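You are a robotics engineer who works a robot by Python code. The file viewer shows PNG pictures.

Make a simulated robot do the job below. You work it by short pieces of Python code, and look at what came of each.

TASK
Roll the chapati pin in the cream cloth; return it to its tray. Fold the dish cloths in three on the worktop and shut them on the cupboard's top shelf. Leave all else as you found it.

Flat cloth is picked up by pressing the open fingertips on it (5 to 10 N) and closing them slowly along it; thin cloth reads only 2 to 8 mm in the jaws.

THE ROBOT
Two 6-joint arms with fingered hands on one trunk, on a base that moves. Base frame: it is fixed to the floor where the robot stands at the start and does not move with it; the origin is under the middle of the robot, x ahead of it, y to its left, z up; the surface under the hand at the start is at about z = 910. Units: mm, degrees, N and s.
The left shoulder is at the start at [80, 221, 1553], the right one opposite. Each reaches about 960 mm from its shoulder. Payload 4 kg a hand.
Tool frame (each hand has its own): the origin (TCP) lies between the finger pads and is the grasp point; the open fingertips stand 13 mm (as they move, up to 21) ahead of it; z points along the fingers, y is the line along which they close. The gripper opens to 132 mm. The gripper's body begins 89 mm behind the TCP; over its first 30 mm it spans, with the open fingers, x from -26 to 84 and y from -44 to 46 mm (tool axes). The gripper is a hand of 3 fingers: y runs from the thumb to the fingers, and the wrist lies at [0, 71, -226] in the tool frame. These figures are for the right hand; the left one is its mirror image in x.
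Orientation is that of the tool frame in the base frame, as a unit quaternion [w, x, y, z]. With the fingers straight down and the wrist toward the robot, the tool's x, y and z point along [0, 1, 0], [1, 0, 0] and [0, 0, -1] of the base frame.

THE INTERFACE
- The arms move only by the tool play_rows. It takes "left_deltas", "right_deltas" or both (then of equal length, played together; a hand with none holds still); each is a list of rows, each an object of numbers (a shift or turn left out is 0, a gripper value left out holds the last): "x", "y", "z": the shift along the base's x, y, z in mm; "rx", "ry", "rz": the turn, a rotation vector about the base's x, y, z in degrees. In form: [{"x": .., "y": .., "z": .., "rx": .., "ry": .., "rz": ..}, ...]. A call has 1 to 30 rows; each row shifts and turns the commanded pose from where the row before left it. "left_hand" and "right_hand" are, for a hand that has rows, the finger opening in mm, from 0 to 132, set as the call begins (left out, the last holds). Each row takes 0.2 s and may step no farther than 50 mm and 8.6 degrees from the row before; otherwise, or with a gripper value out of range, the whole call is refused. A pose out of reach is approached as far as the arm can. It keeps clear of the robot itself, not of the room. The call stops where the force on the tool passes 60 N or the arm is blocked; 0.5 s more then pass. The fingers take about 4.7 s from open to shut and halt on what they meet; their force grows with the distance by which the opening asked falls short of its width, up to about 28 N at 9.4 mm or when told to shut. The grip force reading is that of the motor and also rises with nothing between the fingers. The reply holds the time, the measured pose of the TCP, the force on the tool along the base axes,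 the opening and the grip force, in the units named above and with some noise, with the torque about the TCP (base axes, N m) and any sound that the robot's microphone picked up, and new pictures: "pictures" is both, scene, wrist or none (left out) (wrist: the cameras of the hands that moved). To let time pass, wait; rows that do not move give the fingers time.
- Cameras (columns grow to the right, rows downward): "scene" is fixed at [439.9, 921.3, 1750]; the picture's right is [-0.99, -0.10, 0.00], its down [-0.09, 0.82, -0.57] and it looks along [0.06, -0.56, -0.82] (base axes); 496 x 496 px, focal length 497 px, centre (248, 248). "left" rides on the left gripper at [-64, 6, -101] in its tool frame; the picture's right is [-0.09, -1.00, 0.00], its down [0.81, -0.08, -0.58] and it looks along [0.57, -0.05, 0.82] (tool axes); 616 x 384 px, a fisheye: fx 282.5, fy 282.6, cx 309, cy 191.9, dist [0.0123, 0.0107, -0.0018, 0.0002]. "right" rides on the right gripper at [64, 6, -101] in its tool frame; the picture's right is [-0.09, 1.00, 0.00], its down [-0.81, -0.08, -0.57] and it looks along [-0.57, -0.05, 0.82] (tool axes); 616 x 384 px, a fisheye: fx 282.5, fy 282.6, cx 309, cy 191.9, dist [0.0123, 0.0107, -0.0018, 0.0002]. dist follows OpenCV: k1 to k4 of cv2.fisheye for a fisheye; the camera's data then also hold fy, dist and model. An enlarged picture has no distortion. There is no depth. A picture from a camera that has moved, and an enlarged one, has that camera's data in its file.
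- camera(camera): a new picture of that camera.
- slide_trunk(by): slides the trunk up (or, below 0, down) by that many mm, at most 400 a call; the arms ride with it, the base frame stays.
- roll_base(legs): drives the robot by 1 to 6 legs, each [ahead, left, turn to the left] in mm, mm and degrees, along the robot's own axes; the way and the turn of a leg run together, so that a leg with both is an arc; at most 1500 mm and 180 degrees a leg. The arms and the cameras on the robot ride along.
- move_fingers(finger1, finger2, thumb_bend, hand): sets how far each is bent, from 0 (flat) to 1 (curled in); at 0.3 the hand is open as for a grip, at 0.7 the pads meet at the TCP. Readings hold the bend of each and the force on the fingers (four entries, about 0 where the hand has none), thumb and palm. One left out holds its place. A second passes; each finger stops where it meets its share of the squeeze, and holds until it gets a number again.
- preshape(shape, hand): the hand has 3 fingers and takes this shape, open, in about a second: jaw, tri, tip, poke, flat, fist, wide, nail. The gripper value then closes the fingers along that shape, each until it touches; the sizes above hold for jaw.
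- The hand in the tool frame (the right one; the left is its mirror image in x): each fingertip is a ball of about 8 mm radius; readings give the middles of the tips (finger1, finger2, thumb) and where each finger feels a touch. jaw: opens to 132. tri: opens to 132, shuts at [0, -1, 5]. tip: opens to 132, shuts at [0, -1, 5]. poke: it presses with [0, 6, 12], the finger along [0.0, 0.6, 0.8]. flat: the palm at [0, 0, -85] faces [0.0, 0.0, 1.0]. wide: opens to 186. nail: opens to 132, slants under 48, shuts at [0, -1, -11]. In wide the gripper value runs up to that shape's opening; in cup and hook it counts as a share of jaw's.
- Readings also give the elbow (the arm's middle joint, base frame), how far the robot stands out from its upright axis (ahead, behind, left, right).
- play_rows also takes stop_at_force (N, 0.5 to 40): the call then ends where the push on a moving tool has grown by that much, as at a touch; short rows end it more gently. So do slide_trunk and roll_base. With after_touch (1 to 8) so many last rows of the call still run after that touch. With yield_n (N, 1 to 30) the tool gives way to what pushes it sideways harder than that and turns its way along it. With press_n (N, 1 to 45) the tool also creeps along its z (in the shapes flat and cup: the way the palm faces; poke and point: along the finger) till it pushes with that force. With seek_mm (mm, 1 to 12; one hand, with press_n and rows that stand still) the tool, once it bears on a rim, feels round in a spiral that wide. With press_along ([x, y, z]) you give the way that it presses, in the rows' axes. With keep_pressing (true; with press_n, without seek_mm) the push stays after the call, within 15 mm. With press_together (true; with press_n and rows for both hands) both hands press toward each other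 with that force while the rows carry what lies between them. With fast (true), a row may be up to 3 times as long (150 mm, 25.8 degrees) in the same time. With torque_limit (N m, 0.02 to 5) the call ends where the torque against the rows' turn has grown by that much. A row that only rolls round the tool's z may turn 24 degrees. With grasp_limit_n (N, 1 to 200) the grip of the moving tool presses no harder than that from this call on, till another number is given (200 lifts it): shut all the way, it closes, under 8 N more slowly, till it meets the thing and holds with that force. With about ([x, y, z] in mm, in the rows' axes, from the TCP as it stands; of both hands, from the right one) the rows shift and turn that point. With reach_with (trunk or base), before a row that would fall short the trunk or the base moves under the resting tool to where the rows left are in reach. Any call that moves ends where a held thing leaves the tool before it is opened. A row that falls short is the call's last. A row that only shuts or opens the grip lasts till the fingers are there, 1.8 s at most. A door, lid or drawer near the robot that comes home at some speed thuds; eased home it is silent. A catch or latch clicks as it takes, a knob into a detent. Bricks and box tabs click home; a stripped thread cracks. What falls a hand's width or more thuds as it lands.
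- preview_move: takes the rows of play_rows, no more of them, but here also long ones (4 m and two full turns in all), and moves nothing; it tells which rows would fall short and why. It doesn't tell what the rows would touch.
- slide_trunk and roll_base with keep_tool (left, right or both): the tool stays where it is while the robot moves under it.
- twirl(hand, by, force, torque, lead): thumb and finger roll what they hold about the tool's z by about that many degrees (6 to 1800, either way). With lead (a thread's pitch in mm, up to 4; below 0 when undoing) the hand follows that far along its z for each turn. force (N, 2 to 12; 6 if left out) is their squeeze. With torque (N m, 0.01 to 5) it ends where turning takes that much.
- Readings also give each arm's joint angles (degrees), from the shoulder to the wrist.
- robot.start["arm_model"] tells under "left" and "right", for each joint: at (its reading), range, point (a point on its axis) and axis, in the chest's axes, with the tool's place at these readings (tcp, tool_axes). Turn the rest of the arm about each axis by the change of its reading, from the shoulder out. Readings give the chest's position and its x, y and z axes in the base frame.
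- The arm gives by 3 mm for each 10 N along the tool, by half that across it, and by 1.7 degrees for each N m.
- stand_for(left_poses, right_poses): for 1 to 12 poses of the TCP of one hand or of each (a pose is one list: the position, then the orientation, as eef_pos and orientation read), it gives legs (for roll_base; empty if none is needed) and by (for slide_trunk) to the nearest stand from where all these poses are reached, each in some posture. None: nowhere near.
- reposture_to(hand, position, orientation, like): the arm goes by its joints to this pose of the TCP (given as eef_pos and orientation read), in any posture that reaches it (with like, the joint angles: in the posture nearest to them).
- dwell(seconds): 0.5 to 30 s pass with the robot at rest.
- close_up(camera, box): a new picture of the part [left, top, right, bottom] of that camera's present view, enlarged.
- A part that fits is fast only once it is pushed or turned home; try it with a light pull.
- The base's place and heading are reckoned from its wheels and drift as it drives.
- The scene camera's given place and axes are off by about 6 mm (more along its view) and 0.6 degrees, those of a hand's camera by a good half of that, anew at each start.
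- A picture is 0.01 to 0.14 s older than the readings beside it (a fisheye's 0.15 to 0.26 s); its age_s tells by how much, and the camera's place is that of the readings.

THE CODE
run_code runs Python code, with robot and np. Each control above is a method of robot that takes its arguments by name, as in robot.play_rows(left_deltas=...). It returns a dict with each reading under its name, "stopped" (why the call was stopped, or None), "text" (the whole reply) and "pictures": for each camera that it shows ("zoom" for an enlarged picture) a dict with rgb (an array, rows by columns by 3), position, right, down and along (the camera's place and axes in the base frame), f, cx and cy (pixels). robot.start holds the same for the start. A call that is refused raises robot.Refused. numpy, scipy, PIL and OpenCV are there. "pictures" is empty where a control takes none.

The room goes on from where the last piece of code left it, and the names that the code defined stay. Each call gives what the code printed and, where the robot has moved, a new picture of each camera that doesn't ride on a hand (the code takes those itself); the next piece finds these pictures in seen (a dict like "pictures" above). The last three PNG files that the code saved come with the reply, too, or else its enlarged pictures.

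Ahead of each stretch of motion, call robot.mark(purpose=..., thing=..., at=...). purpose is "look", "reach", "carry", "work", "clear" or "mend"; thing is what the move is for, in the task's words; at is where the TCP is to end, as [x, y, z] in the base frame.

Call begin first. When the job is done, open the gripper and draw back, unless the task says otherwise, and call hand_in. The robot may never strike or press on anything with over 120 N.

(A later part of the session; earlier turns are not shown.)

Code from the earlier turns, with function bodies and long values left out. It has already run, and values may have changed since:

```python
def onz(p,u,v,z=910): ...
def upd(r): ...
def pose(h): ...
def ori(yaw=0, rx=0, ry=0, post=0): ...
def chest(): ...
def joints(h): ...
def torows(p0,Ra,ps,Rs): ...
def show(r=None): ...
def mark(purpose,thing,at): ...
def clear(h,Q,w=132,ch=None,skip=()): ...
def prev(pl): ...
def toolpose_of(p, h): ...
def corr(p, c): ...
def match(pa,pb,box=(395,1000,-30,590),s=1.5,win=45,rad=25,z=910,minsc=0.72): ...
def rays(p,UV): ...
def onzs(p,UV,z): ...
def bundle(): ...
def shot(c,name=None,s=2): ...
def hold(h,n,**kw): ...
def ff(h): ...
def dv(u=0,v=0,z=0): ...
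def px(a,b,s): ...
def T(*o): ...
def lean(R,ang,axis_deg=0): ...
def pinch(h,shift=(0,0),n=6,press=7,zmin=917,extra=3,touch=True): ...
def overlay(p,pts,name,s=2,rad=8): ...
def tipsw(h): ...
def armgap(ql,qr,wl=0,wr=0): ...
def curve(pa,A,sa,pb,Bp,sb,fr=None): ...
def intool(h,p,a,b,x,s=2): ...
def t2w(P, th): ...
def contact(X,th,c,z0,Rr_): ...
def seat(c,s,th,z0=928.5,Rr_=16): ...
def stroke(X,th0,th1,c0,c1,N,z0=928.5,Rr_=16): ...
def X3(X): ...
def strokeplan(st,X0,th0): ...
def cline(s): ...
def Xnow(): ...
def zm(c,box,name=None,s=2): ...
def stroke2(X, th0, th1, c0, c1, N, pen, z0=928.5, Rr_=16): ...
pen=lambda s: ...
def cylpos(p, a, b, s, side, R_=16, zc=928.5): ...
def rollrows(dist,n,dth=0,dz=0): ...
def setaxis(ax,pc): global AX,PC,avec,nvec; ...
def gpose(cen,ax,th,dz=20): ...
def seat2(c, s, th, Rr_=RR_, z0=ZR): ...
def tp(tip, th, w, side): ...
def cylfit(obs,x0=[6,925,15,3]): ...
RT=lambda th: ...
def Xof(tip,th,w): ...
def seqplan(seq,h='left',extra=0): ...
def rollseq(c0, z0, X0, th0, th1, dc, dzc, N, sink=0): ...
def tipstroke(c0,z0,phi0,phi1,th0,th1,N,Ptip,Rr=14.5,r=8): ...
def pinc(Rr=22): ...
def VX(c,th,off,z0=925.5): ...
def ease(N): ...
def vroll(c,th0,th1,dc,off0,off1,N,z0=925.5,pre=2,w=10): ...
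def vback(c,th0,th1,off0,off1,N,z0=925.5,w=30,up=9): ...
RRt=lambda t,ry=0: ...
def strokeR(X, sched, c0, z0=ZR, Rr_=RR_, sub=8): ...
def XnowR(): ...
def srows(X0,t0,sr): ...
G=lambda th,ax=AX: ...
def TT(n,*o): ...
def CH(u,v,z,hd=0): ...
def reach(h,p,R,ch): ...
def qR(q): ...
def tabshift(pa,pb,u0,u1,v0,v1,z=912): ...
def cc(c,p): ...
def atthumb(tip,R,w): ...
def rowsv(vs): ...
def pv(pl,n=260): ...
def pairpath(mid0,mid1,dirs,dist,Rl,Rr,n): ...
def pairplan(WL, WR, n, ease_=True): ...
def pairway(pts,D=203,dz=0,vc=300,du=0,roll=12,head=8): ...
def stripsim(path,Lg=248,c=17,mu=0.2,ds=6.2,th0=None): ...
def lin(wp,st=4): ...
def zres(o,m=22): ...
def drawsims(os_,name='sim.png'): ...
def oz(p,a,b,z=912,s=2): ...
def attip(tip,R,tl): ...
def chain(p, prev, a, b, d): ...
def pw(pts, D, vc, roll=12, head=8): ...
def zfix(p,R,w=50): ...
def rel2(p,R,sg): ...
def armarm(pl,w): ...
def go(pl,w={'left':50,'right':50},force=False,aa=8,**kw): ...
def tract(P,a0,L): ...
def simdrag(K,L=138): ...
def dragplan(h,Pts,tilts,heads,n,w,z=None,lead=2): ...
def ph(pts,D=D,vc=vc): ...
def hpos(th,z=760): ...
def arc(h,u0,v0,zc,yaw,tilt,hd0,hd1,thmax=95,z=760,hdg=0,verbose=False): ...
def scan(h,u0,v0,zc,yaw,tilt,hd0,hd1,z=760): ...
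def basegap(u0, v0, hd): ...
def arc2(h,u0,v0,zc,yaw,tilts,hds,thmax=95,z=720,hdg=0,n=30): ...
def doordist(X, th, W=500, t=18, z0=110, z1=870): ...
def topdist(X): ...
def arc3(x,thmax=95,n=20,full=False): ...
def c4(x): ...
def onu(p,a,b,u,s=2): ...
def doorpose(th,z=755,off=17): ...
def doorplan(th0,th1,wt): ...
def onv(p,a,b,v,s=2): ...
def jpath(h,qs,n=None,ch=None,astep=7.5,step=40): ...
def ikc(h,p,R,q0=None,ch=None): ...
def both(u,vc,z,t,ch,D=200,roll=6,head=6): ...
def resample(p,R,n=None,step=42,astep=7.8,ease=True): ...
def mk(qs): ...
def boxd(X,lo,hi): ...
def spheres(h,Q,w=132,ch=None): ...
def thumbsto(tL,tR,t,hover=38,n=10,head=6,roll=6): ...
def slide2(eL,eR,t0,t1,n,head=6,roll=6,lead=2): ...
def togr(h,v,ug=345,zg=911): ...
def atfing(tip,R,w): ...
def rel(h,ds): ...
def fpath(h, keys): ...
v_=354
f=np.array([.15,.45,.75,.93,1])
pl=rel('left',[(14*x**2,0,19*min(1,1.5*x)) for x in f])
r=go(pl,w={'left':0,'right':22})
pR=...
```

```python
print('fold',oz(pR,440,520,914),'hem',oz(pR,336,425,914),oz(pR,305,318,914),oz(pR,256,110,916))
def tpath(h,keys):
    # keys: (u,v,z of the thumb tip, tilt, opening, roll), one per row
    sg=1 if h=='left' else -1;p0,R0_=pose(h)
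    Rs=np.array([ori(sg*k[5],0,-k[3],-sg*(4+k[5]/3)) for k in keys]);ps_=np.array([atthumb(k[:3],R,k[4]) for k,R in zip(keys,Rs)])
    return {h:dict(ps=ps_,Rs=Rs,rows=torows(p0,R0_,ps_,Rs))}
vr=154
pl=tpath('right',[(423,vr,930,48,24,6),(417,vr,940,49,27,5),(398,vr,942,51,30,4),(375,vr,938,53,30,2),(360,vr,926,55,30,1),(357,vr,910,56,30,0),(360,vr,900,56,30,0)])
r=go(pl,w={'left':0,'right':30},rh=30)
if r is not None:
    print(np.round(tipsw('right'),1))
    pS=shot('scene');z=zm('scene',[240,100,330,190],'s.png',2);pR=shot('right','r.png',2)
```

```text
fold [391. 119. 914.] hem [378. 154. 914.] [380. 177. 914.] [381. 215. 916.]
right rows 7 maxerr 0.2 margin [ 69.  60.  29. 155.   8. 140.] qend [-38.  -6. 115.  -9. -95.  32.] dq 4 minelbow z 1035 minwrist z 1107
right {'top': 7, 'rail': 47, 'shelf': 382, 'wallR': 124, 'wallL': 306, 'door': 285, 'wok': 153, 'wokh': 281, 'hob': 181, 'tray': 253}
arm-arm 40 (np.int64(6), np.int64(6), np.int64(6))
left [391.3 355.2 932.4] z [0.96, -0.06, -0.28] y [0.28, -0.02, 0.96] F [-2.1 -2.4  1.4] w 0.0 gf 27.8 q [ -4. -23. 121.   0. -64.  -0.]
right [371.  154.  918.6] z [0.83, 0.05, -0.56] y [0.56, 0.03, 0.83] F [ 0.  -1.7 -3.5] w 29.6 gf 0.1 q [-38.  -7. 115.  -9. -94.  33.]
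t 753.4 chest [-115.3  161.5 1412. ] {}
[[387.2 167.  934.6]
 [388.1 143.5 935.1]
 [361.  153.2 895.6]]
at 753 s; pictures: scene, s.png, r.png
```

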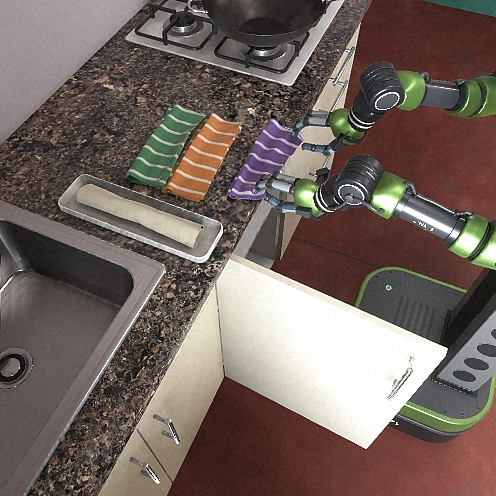

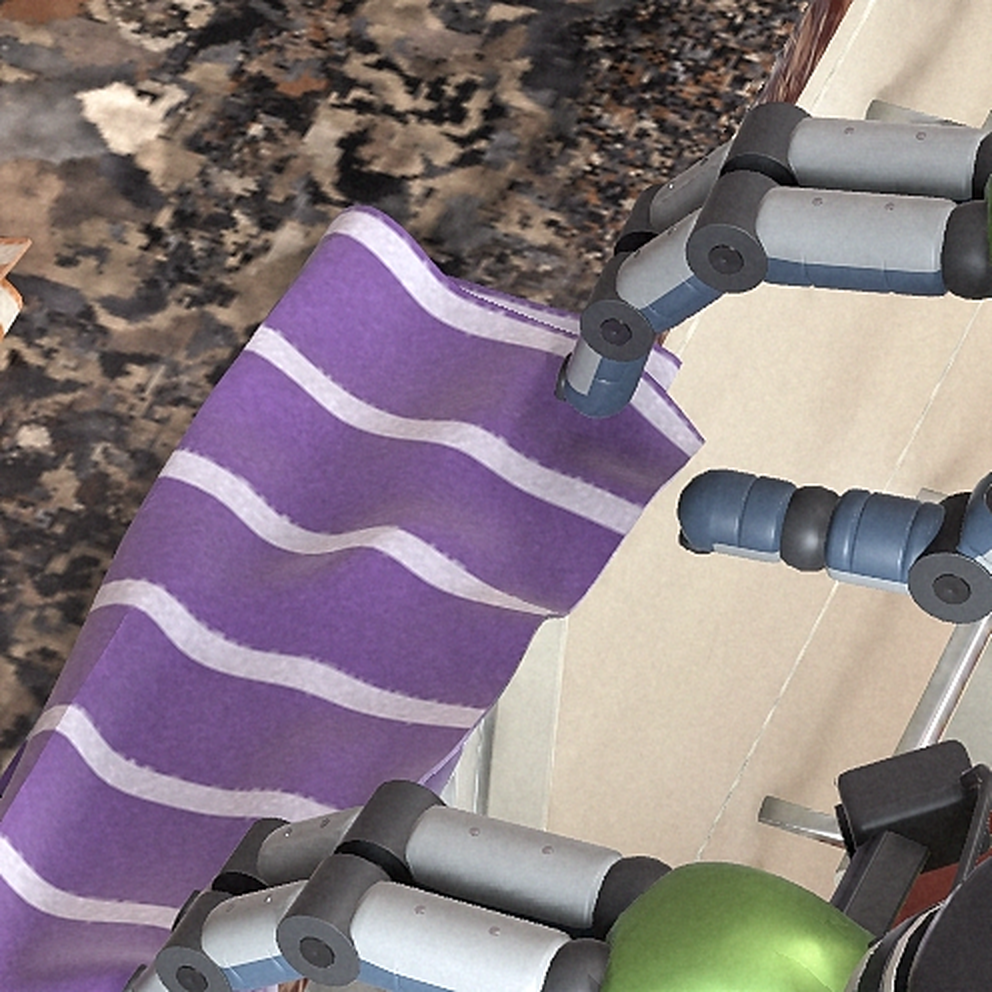

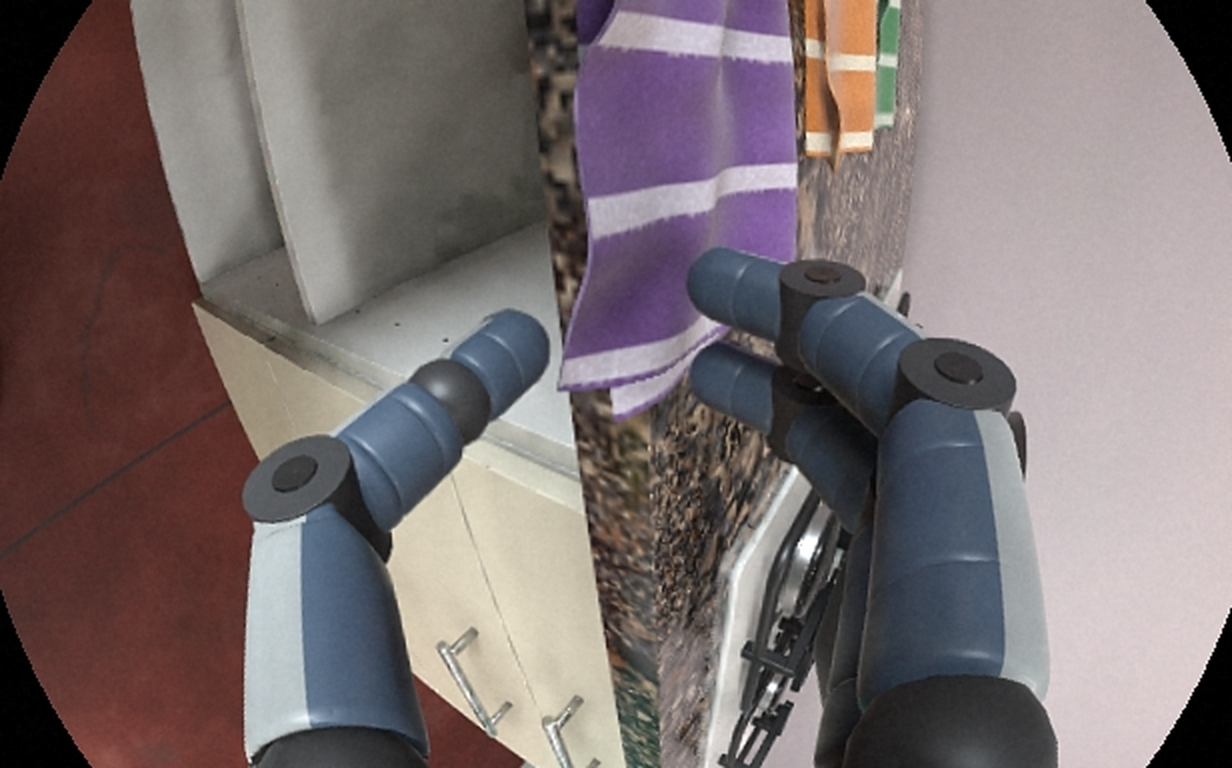

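```python
TT('hem corner',(z,704,441,2),(pR,559,389,2))
TT('fold corner',(z,681,363,2),(pR,614,419,2))
TT('hem S6',(z,636,521,2),(pR,588,218,2))
TT('far corner',(z,362,206,2),(pR,797,268,2))
```

```text
hem corner [370.9 136.8 899.4] [0.5 0.5]
fold corner [382.1 123.6 907. ] [0.3 0.3]
hem S6 [371.3 180.9 913.1] [0.9 0.9]
far corner [453.3 143.4 934.9] [5.4 5.4]
at 753 s; pictures: none, as the robot has not moved
```

```python
vr=160
pl=fpath('right',[(390,158,930,56,30),(399,vr,926,56,30),(406,vr,922.5,56,30),(407,vr,919.8,56,30),(407,vr,919.2,56,30),(405,vr,919.2,59,30),(401.5,vr,919.2,64,30),(398,vr,919.2,69,30),(395.5,vr,919.2,73,30),(394.5,vr,919.2,74,30)])
f=np.array([0,0,0,0,0,.15,.45,.72,.92,1]);pl.update(rel('left',[(-10*x,0,-3*x) for x in f]))
mark('reach','purple dish cloth',(377,vr,915))
r=go(pl,w={'left':0,'right':30})
if r is not None:
    print(np.round(tipsw('right'),1))
    pS=shot('scene');z=zm('scene',[240,100,330,190],'s.png',2);pR=shot('right','r.png',2)
```

```text
thumb [[363.0, 891.0], [372.0, 887.0], [379.0, 884.0], [380.0, 881.0], [380.0, 881.0], [380.0, 879.0], [380.0, 877.0], [380.0, 875.0], [381.0, 874.0], [381.0, 874.0]]
right rows 10 maxerr 0.1 margin [ 65.  54.  34. 142.  21. 130.] qend [-42. -12. 107. -22. -69.  42.] dq 6 minelbow z 1035 minwrist z 1028
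left rows 10 maxerr 0.0 margin [103.  42.  26. 164.  50. 171.] qend [ -4. -24. 121.   0. -63.  -1.] dq 0 minelbow z 1051 minwrist z 1060
left {'top': 1, 'rail': 62, 'shelf': 393, 'wallR': 294, 'wallL': 133, 'door': 117, 'wok': 358, 'wokh': 507, 'hob': 378, 'tray': 87}
right {'top': -1, 'rail': 48, 'shelf': 352, 'wallR': 117, 'wallL': 294, 'door': 266, 'wok': 190, 'wokh': 297, 'hob': 202, 'tray': 249}
arm-arm 37 (np.int64(1), np.int64(6), np.int64(6))
left [381.  354.5 929.7] z [0.96, -0.06, -0.28] y [0.28, -0.02, 0.96] F [-2.  -2.5  1.8] w 0.0 gf 27.7 q [ -4. -25. 122.  -0. -63.   0.]
right [384.3 159.8 898.9] z [0.96, 0.07, -0.27] y [0.27, 0.02, 0.96] F [ 0.6 -2.9 -0.6] w 28.9 gf 0.1 q [-42. -12. 107. -22. -68.  42.]
t 756.1 chest [-115.8  161.4 1412. ] {}
[[395.6 173.2 919.1]
 [397.6 148.6 920.5]
 [382.  159.4 873.9]]
at 756 s; pictures: scene, s.png, r.png
```

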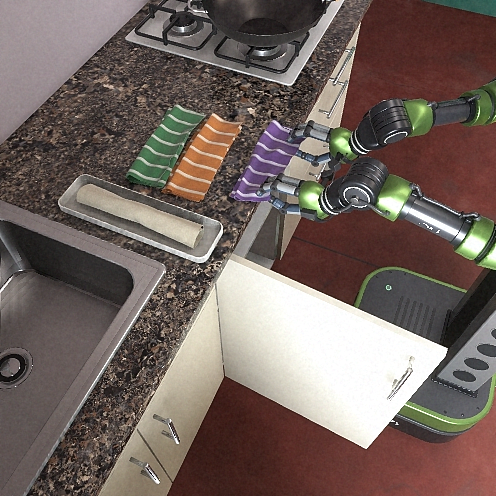

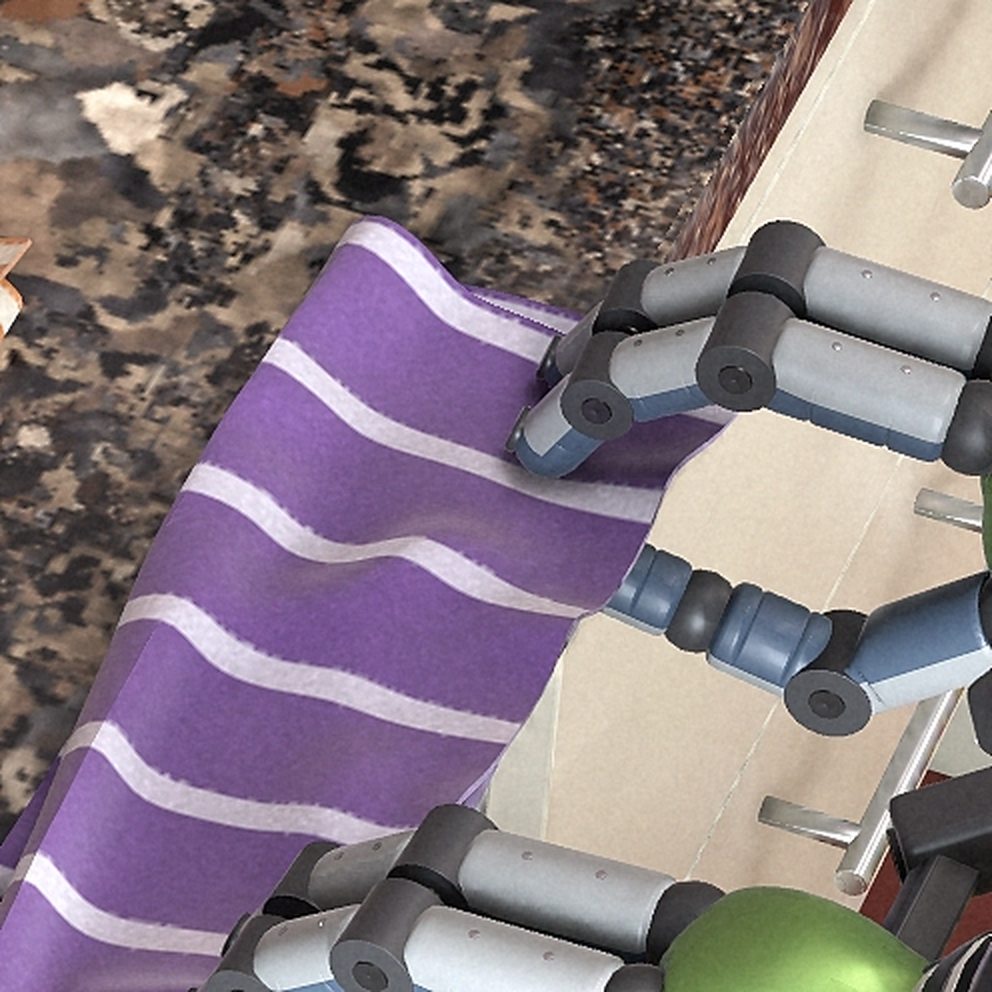

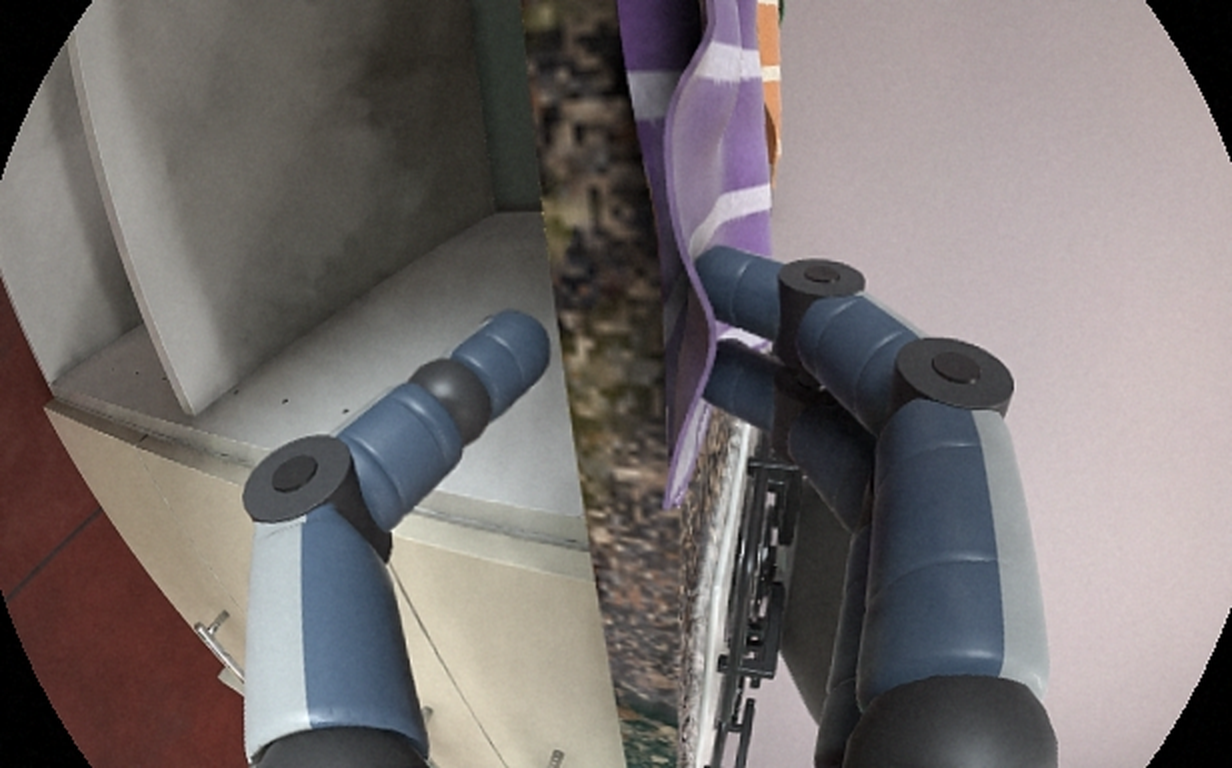

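```python
pl=rel('right',[(-1.5,0,1.8),(-3,0,4),(-4.5,0,6.4),(-6,0,8.9),(-7.2,0,11.4),(-8,0,13.6),(-8.3,0,15),(-8.3,0,15)])
mark('reach','purple dish cloth',pl['right']['ps'][-1])
r=go(pl,w={'left':0,'right':8},rh=0);ff('right')
pS=shot('scene');z=zm('scene',[215,100,335,220],'s.png',2);pL=shot('left','l.png',2);pR=shot('right','r.png',2)
```

```text
right rows 8 maxerr 0.0 margin [ 64.  53.  37. 142.  44. 130.] qend [-43. -13. 110. -22. -71.  42.] dq 1 minelbow z 1037 minwrist z 1030
right {'top': -8, 'rail': 56, 'shelf': 362, 'wallR': 119, 'wallL': 297, 'door': 266, 'wok': 202, 'wokh': 304, 'hob': 210, 'tray': 258}
arm-arm 36 (np.int64(6), np.int64(6), np.int64(6))
left [381.1 354.2 929.6] z [0.96, -0.06, -0.28] y [0.28, -0.02, 0.96] F [-2.  -4.4  1.6] w 0.0 gf 27.6 q [ -4. -25. 122.  -0. -63.   0.]
right [375.  159.7 912.9] z [0.96, 0.07, -0.27] y [0.27, 0.02, 0.96] F [-0.4 -1.3 -4.3] w 0.0 gf 28.6 q [-44. -13. 110. -22. -71.  42.]
t 758.1 chest [-115.7  161.3 1412. ] {}
right ff [0.1, 0.0, 0.1, 0.1, 0.1, 0.0] tips [[11.9, 6.3, 6.3], [-13.0, 8.5, 6.9], [-0.4, -4.9, 4.6]] bend [0.7, 0.69, 0.7]
at 758 s; pictures: scene, s.png, l.png, r.png
```

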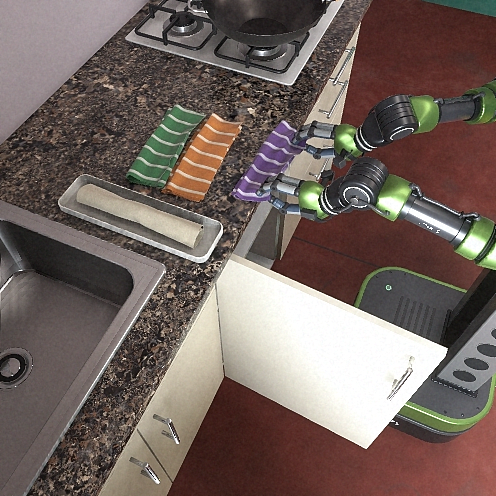

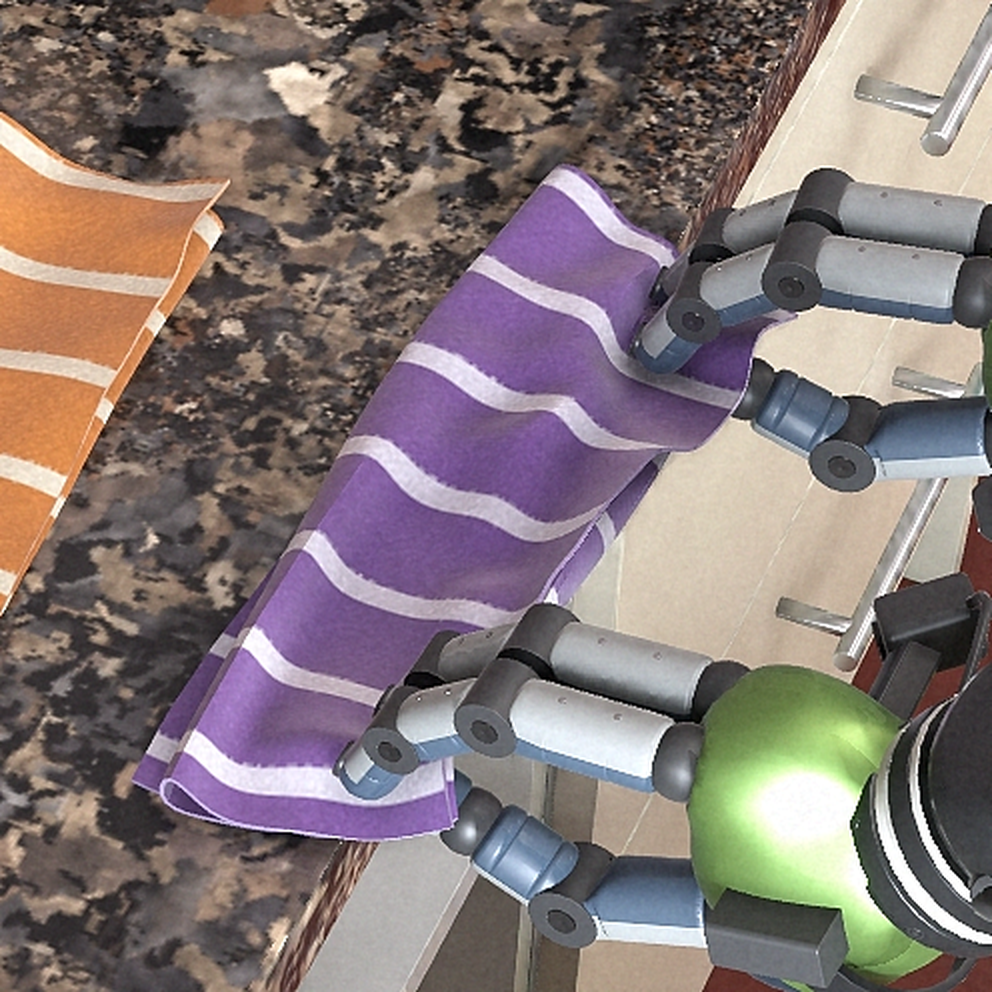

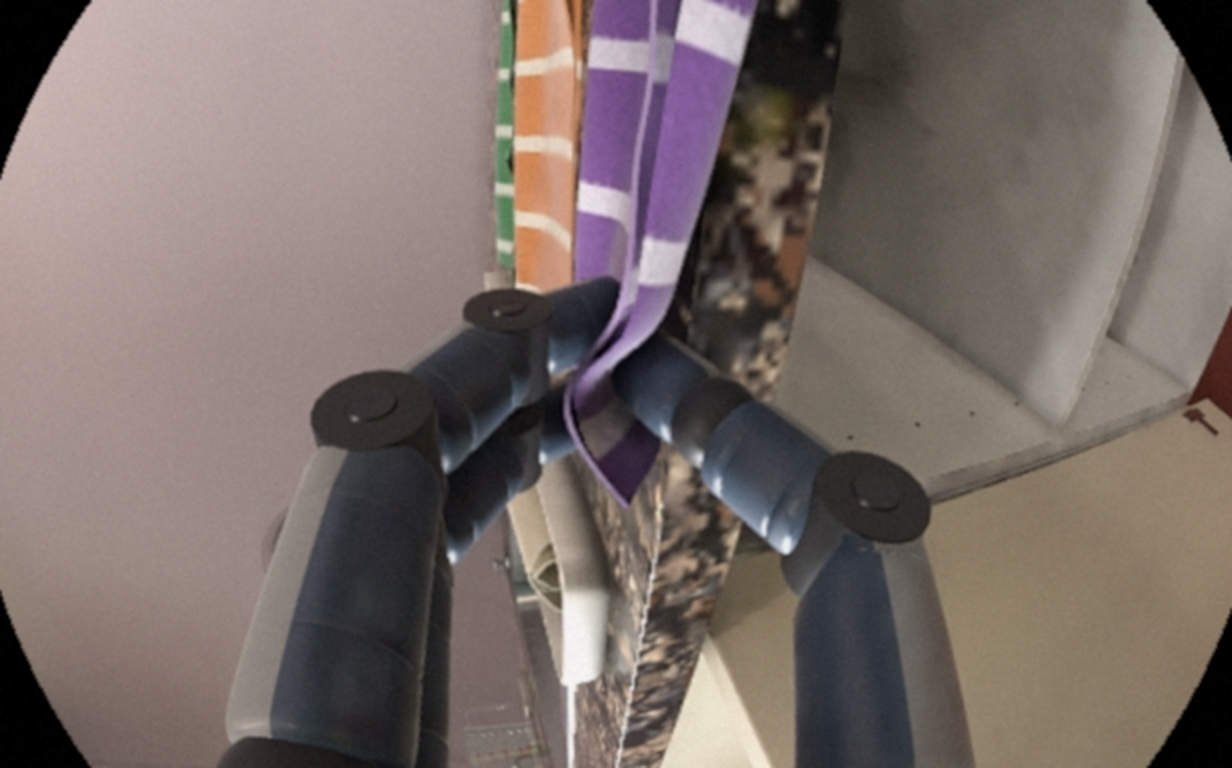

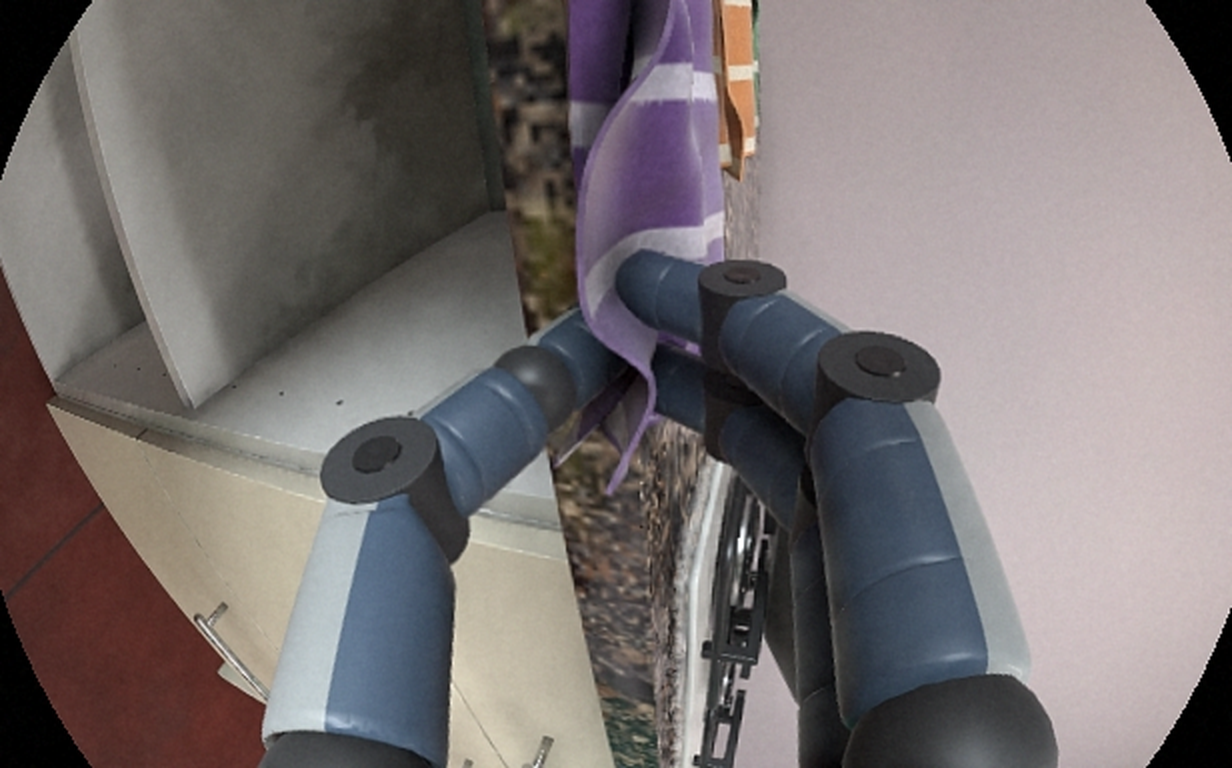

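```python
def cw(pts,D,vc): return pw([(u,z,u,z,t) for u,z,t in pts],D,vc,roll=0,head=4)
Dc=192.5;vcc=252
WL,WR=cw([(372,945,74),(348,982,75),(324,1000,76)],Dc,vcc)
WL[0][0][1]+=4;WR[0][0][1]+=4;WL[1][0][1]+=2;WR[1][0][1]+=2
pl=pairplan(WL,WR,8)
mark('carry','purple dish cloth',WL[-1][0])
r=go(pl,w={'left':0,'right':0})
if r is not None:
    ff('left');ff('right')
    pS=shot('scene');z=zm('scene',[240,90,360,210],'s.png',2);pL=shot('left','l.png',2);pR=shot('right','r.png',2)
```

```text
left rows 8 maxerr 0.2 margin [100.  32.  10. 163.  46. 170.] qend [ -7. -34. 137.  -1. -68.   2.] dq 4 minelbow z 1055 minwrist z 1060
right rows 8 maxerr 0.2 margin [ 56.  49.  20. 138.  31. 128.] qend [-51. -17. 127. -26. -84.  44.] dq 4 minelbow z 1037 minwrist z 1047
left {'top': 3, 'rail': 69, 'shelf': 393, 'wallR': 296, 'wallL': 136, 'door': 118, 'wok': 363, 'wokh': 509, 'hob': 382, 'tray': 91}
right {'top': 4, 'rail': 67, 'shelf': 384, 'wallR': 125, 'wallL': 303, 'door': 271, 'wok': 199, 'wokh': 300, 'hob': 213, 'tray': 261}
arm-arm 34 (np.int64(3), np.int64(6), np.int64(6))
left [ 323.2  348.6 1000.1] z [0.97, -0.07, -0.24] y [0.24, -0.02, 0.97] F [-1.8 -2.8  1.4] w 0.0 gf 28.2 q [ -7. -35. 138.  -2. -67.   3.]
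right [ 324.8  155.5 1000.1] z [0.97, 0.07, -0.24] y [0.24, 0.02, 0.97] F [ 0.3 -2.8 -4.4] w 0.0 gf 27.8 q [-51. -18. 128. -26. -84.  44.]
t 760.6 chest [-116.2  161.3 1412. ] {}
left ff [0.1, 0.1, 0.1, 0.0, 0.0, 0.0] tips [[-11.7, 6.2, 6.6], [12.4, 7.1, 4.9], [0.3, -6.4, 4.0]] bend [0.71, 0.7, 0.7]
right ff [0.0, 0.0, 0.0, 0.1, 0.0, 0.1] tips [[11.9, 6.3, 6.3], [-11.9, 8.7, 6.1], [-0.4, -4.9, 4.6]] bend [0.7, 0.69, 0.7]
at 761 s; pictures: scene, s.png, l.png, r.png
```

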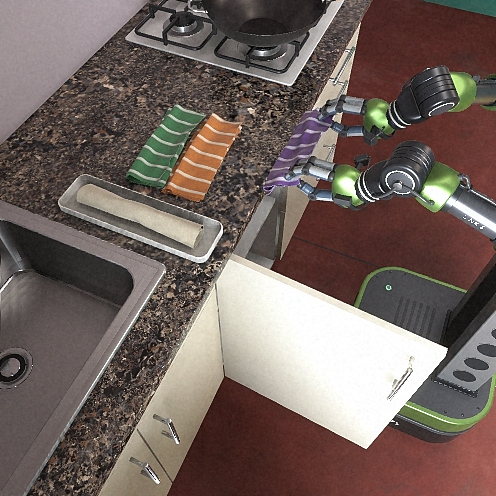

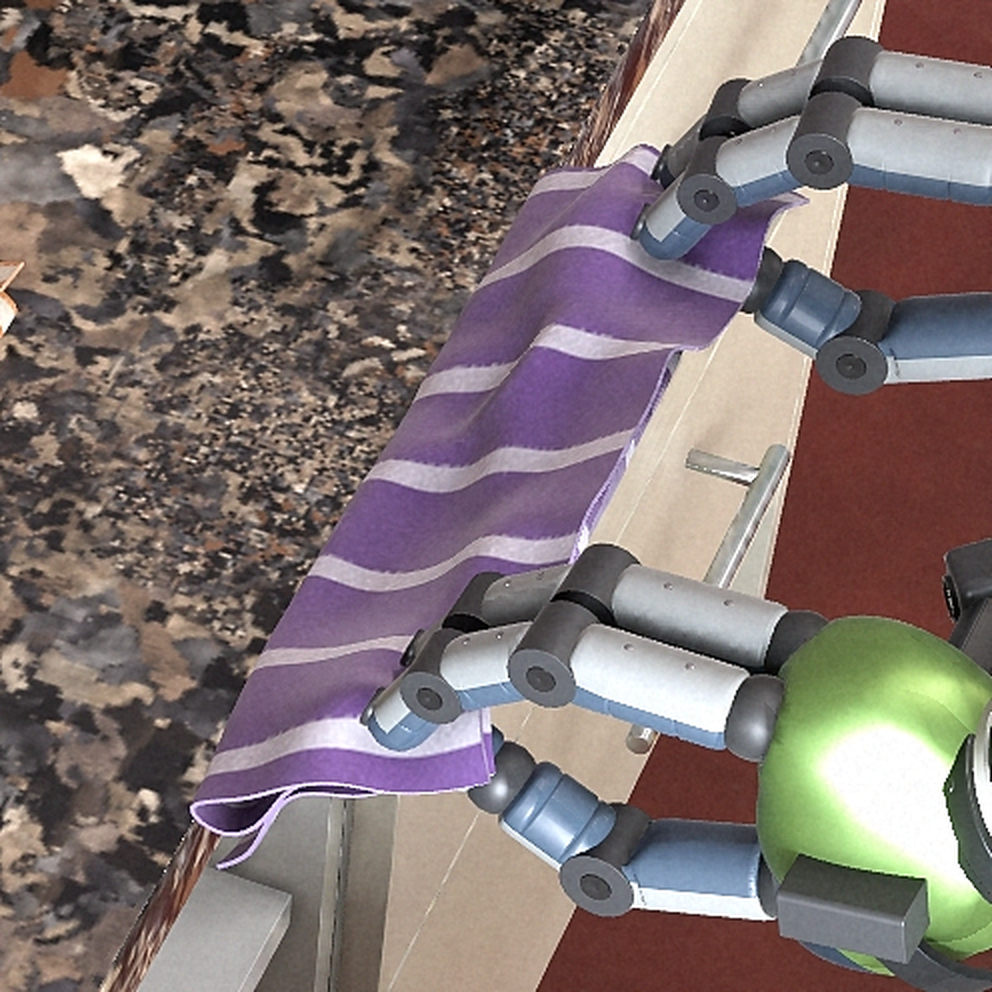

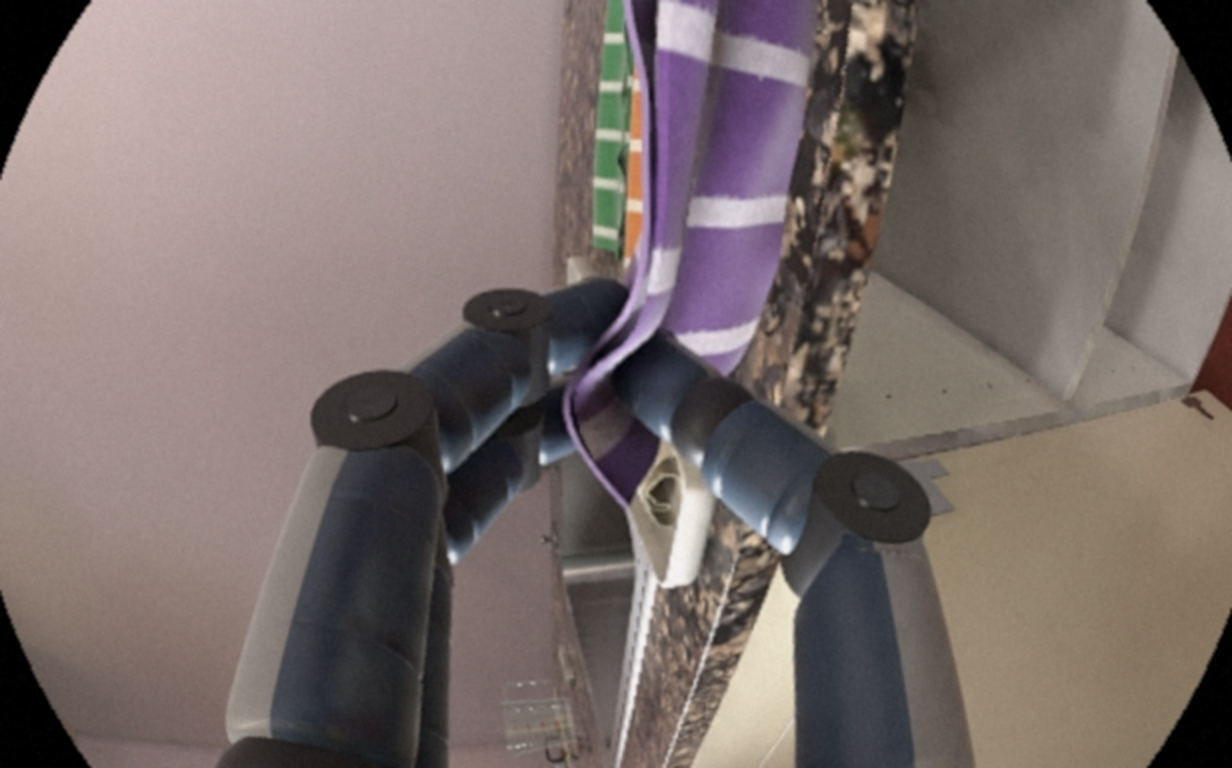

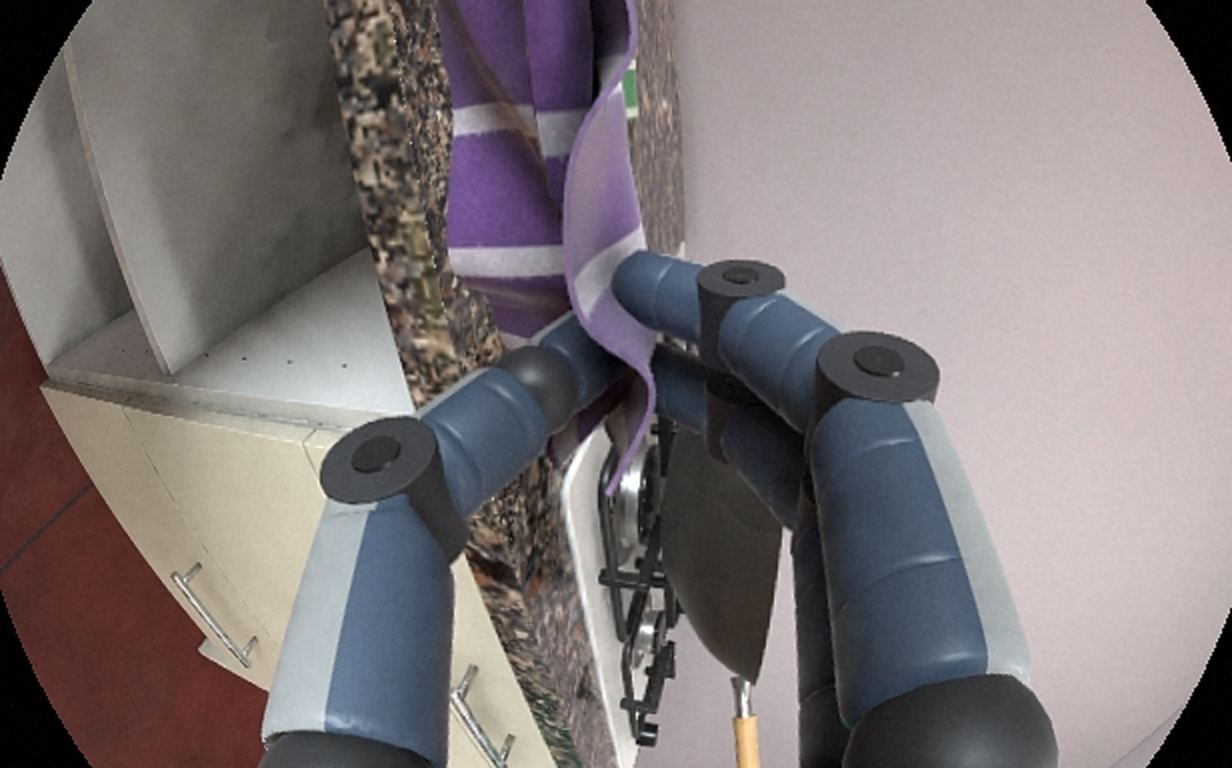

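```python
TT('bottom hem L',(z,219,867,2),(pL,726,372,2))
print('fold2 L',np.round(onv(z,192,808,370)),np.round(onv(z,192,808,376)))
print('hem S',[np.round(onv(pL,a,b,v)).tolist() for a,b,v in[(755,332,360),(786,208,322),(808,70,284)]])
print('hem R',[np.round(onv(pR,a,b,v)).tolist() for a,b,v in[(454,122,214),(448,258,176),(497,335,140)]])
print('fold2 R',np.round(onv(z,533,190,135)),np.round(onv(z,418,392,212)),np.round(onv(z,368,475,250)))
```

```text
bottom hem L [369.8 376.6 949.6] [1.2 1.2]
fold2 L [381. 370. 962.] [379. 376. 969.]
hem S [[364.0, 360.0, 944.0], [373.0, 322.0, 936.0], [292.0, 284.0, 986.0]]
hem R [[159.0, 214.0, 1067.0], [323.0, 176.0, 963.0], [356.0, 140.0, 953.0]]
fold2 R [378. 135. 979.] [382. 212. 968.] [382. 250. 970.]
at 761 s; pictures: none, as the robot has not moved
```

```python
for dz in(-100,-150,-200,-300,-400):
    cp,cR=chest();ch=(cp+[0,0,dz],cR)
    print(dz,[min((int(v.min()),k) for k,v in clear(h,joints(h),0,ch).items()) for h in('left','right')])
mark('carry','purple dish cloth',(323,348,600))
r=upd(robot.slide_trunk(by=-400));show(r);print(r['stopped']);ff('left');ff('right')
pS=shot('scene');z=zm('scene',[240,170,360,290],'s.png',2);pL=shot('left','l.png',2);pR=shot('right','r.png',2)
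```

```text
-100 [(55, 'top'), (54, 'top')]
-150 [(56, 'top'), (55, 'top')]
-200 [(79, 'door'), (81, 'top')]
-300 [(73, 'door'), (141, 'wallR')]
-400 [(73, 'door'), (141, 'wallR')]
left [323.3 348.5 600.5] z [0.97, -0.07, -0.24] y [0.24, -0.02, 0.97] F [-2.1 -3.4  1.7] w 0.0 gf 27.8 q [ -7. -34. 138.  -2. -67.   3.]
right [323.9 155.7 600.8] z [0.97, 0.07, -0.24] y [0.24, 0.02, 0.97] F [-0.3 -2.4 -4.5] w 0.0 gf 28.4 q [-52. -18. 128. -26. -84.  44.]
t 766.2 chest [-116.3  161.2 1012.2] {}
None
left ff [0.0, 0.1, 0.1, 0.1, 0.0, 0.0] tips [[-11.7, 6.2, 6.6], [12.4, 7.1, 4.9], [0.3, -6.4, 4.0]] bend [0.71, 0.7, 0.7]
right ff [0.1, 0.1, 0.0, 0.0, 0.1, 0.0] tips [[11.9, 6.3, 6.3], [-11.9, 8.7, 6.1], [-0.4, -4.9, 4.6]] bend [0.7, 0.69, 0.7]
at 766 s; pictures: scene, s.png, l.png, r.png
```

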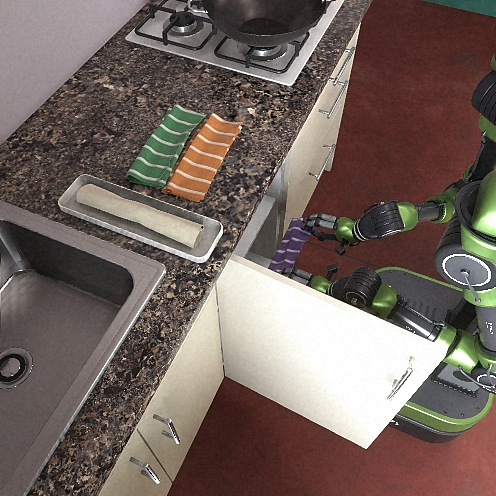

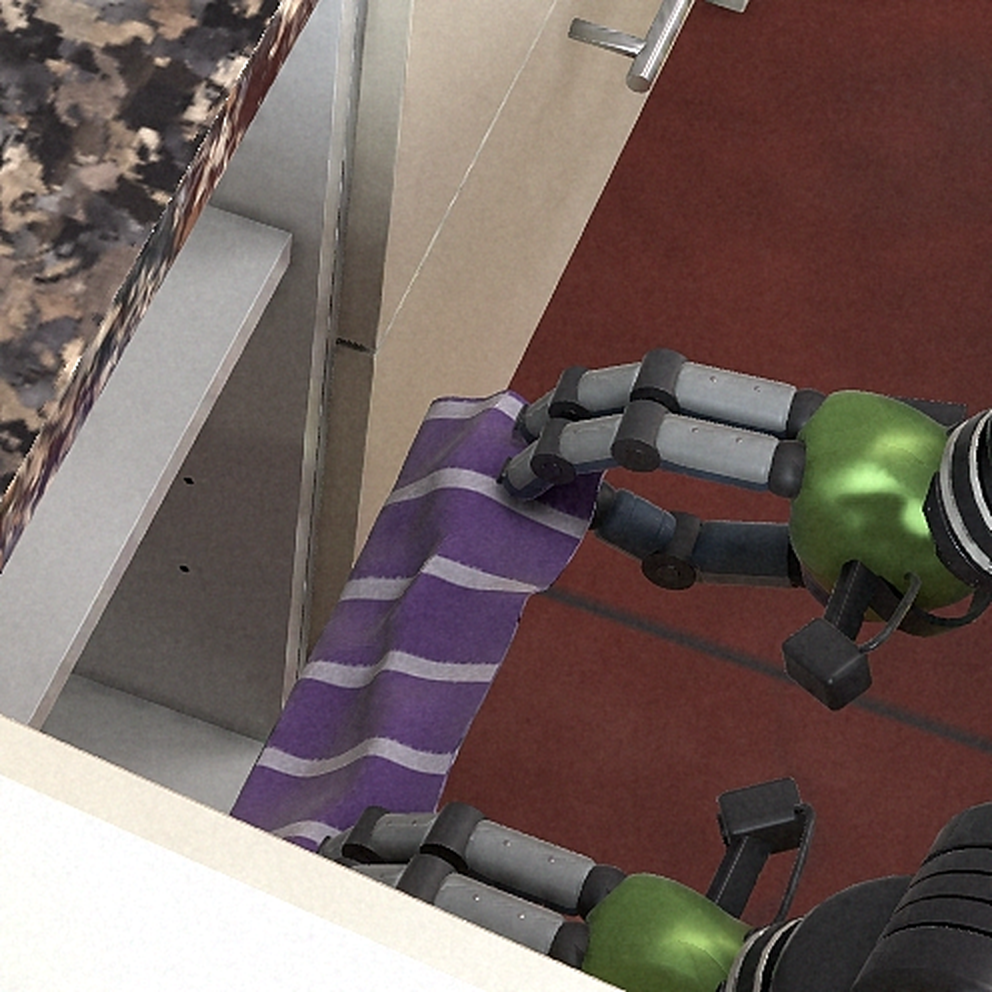

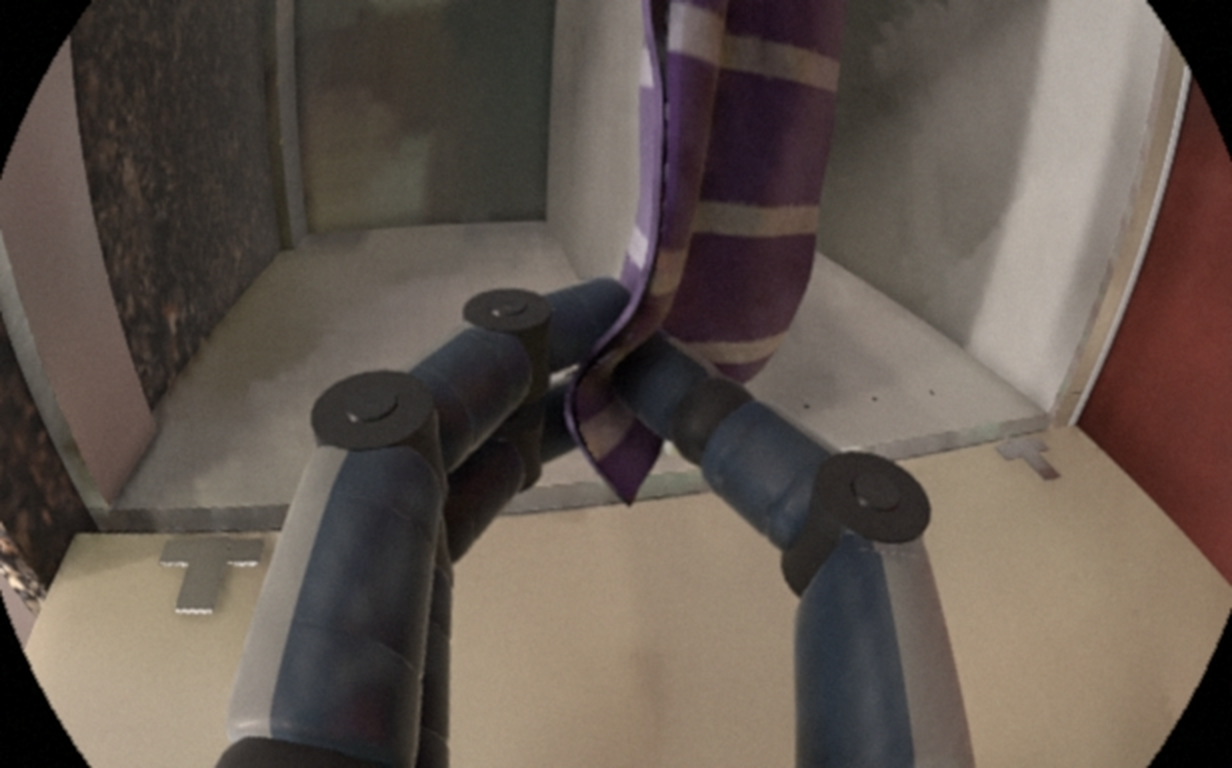

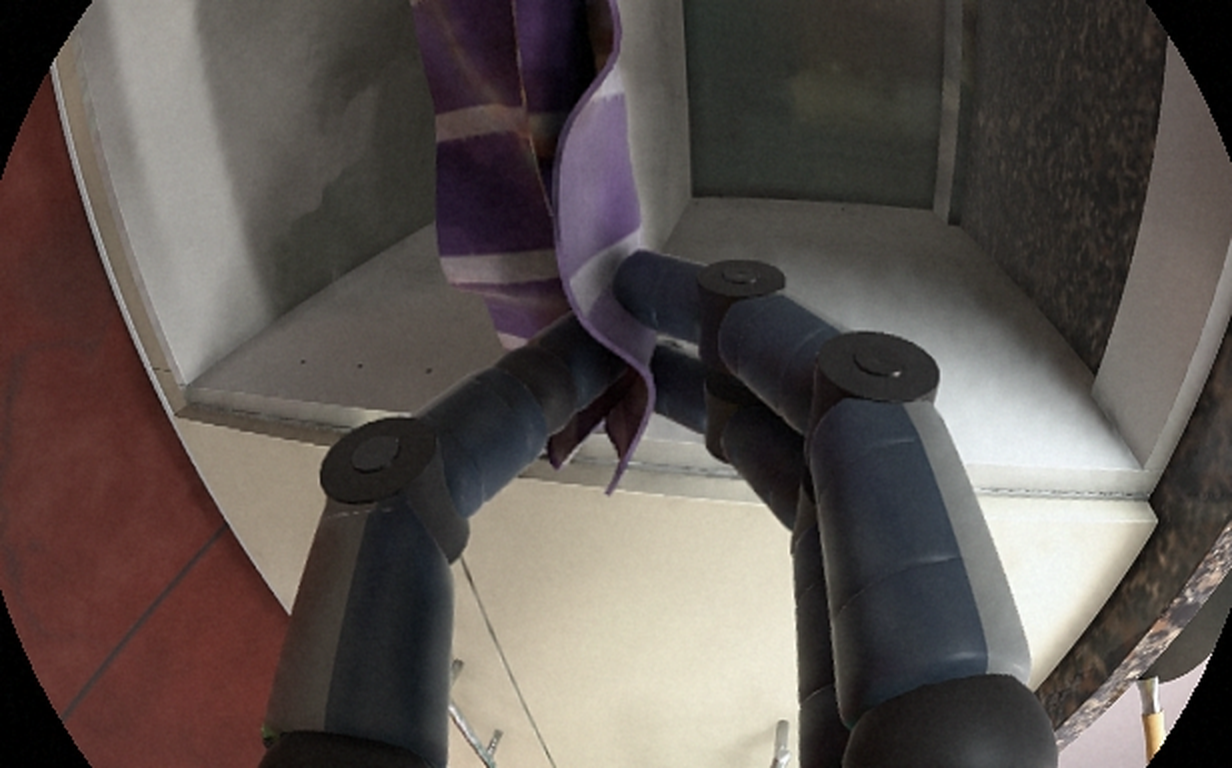

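```python
def ondist(p,a,b,c,d):
    P0=np.array(p['position']);e=onz(p,*px(a,b,2),400.)-P0;e/=np.linalg.norm(e)
    t=np.linspace(40,260,441);X=P0+t[:,None]*e;r_=np.hypot(X[:,0]-c[0],X[:,2]-c[1])-d
    return [np.round(X[i]).tolist() for i in np.nonzero(r_[:-1]*r_[1:]<0)[0]]
for p,a,b in[(pL,742,383),(pL,783,338),(pL,817,220),(pL,837,75),(pR,437,127),(pR,443,270),(pR,503,345),(pR,412,0)]:
    print(a,b,ondist(p,a,b,(328,600),64))
```

```text
742 383 [[264.0, 314.0, 605.0], [363.0, 378.0, 546.0]]
783 338 [[264.0, 309.0, 602.0], [353.0, 356.0, 541.0]]
817 220 [[264.0, 298.0, 601.0], [350.0, 319.0, 540.0]]
837 75 [[264.0, 285.0, 602.0], [351.0, 280.0, 541.0]]
437 127 [[264.0, 208.0, 603.0], [358.0, 203.0, 544.0]]
443 270 [[264.0, 195.0, 601.0], [353.0, 162.0, 541.0]]
503 345 [[264.0, 187.0, 606.0], [366.0, 131.0, 549.0]]
412 0 [[264.0, 220.0, 603.0], [356.0, 239.0, 543.0]]
at 766 s; pictures: none, as the robot has not moved
```

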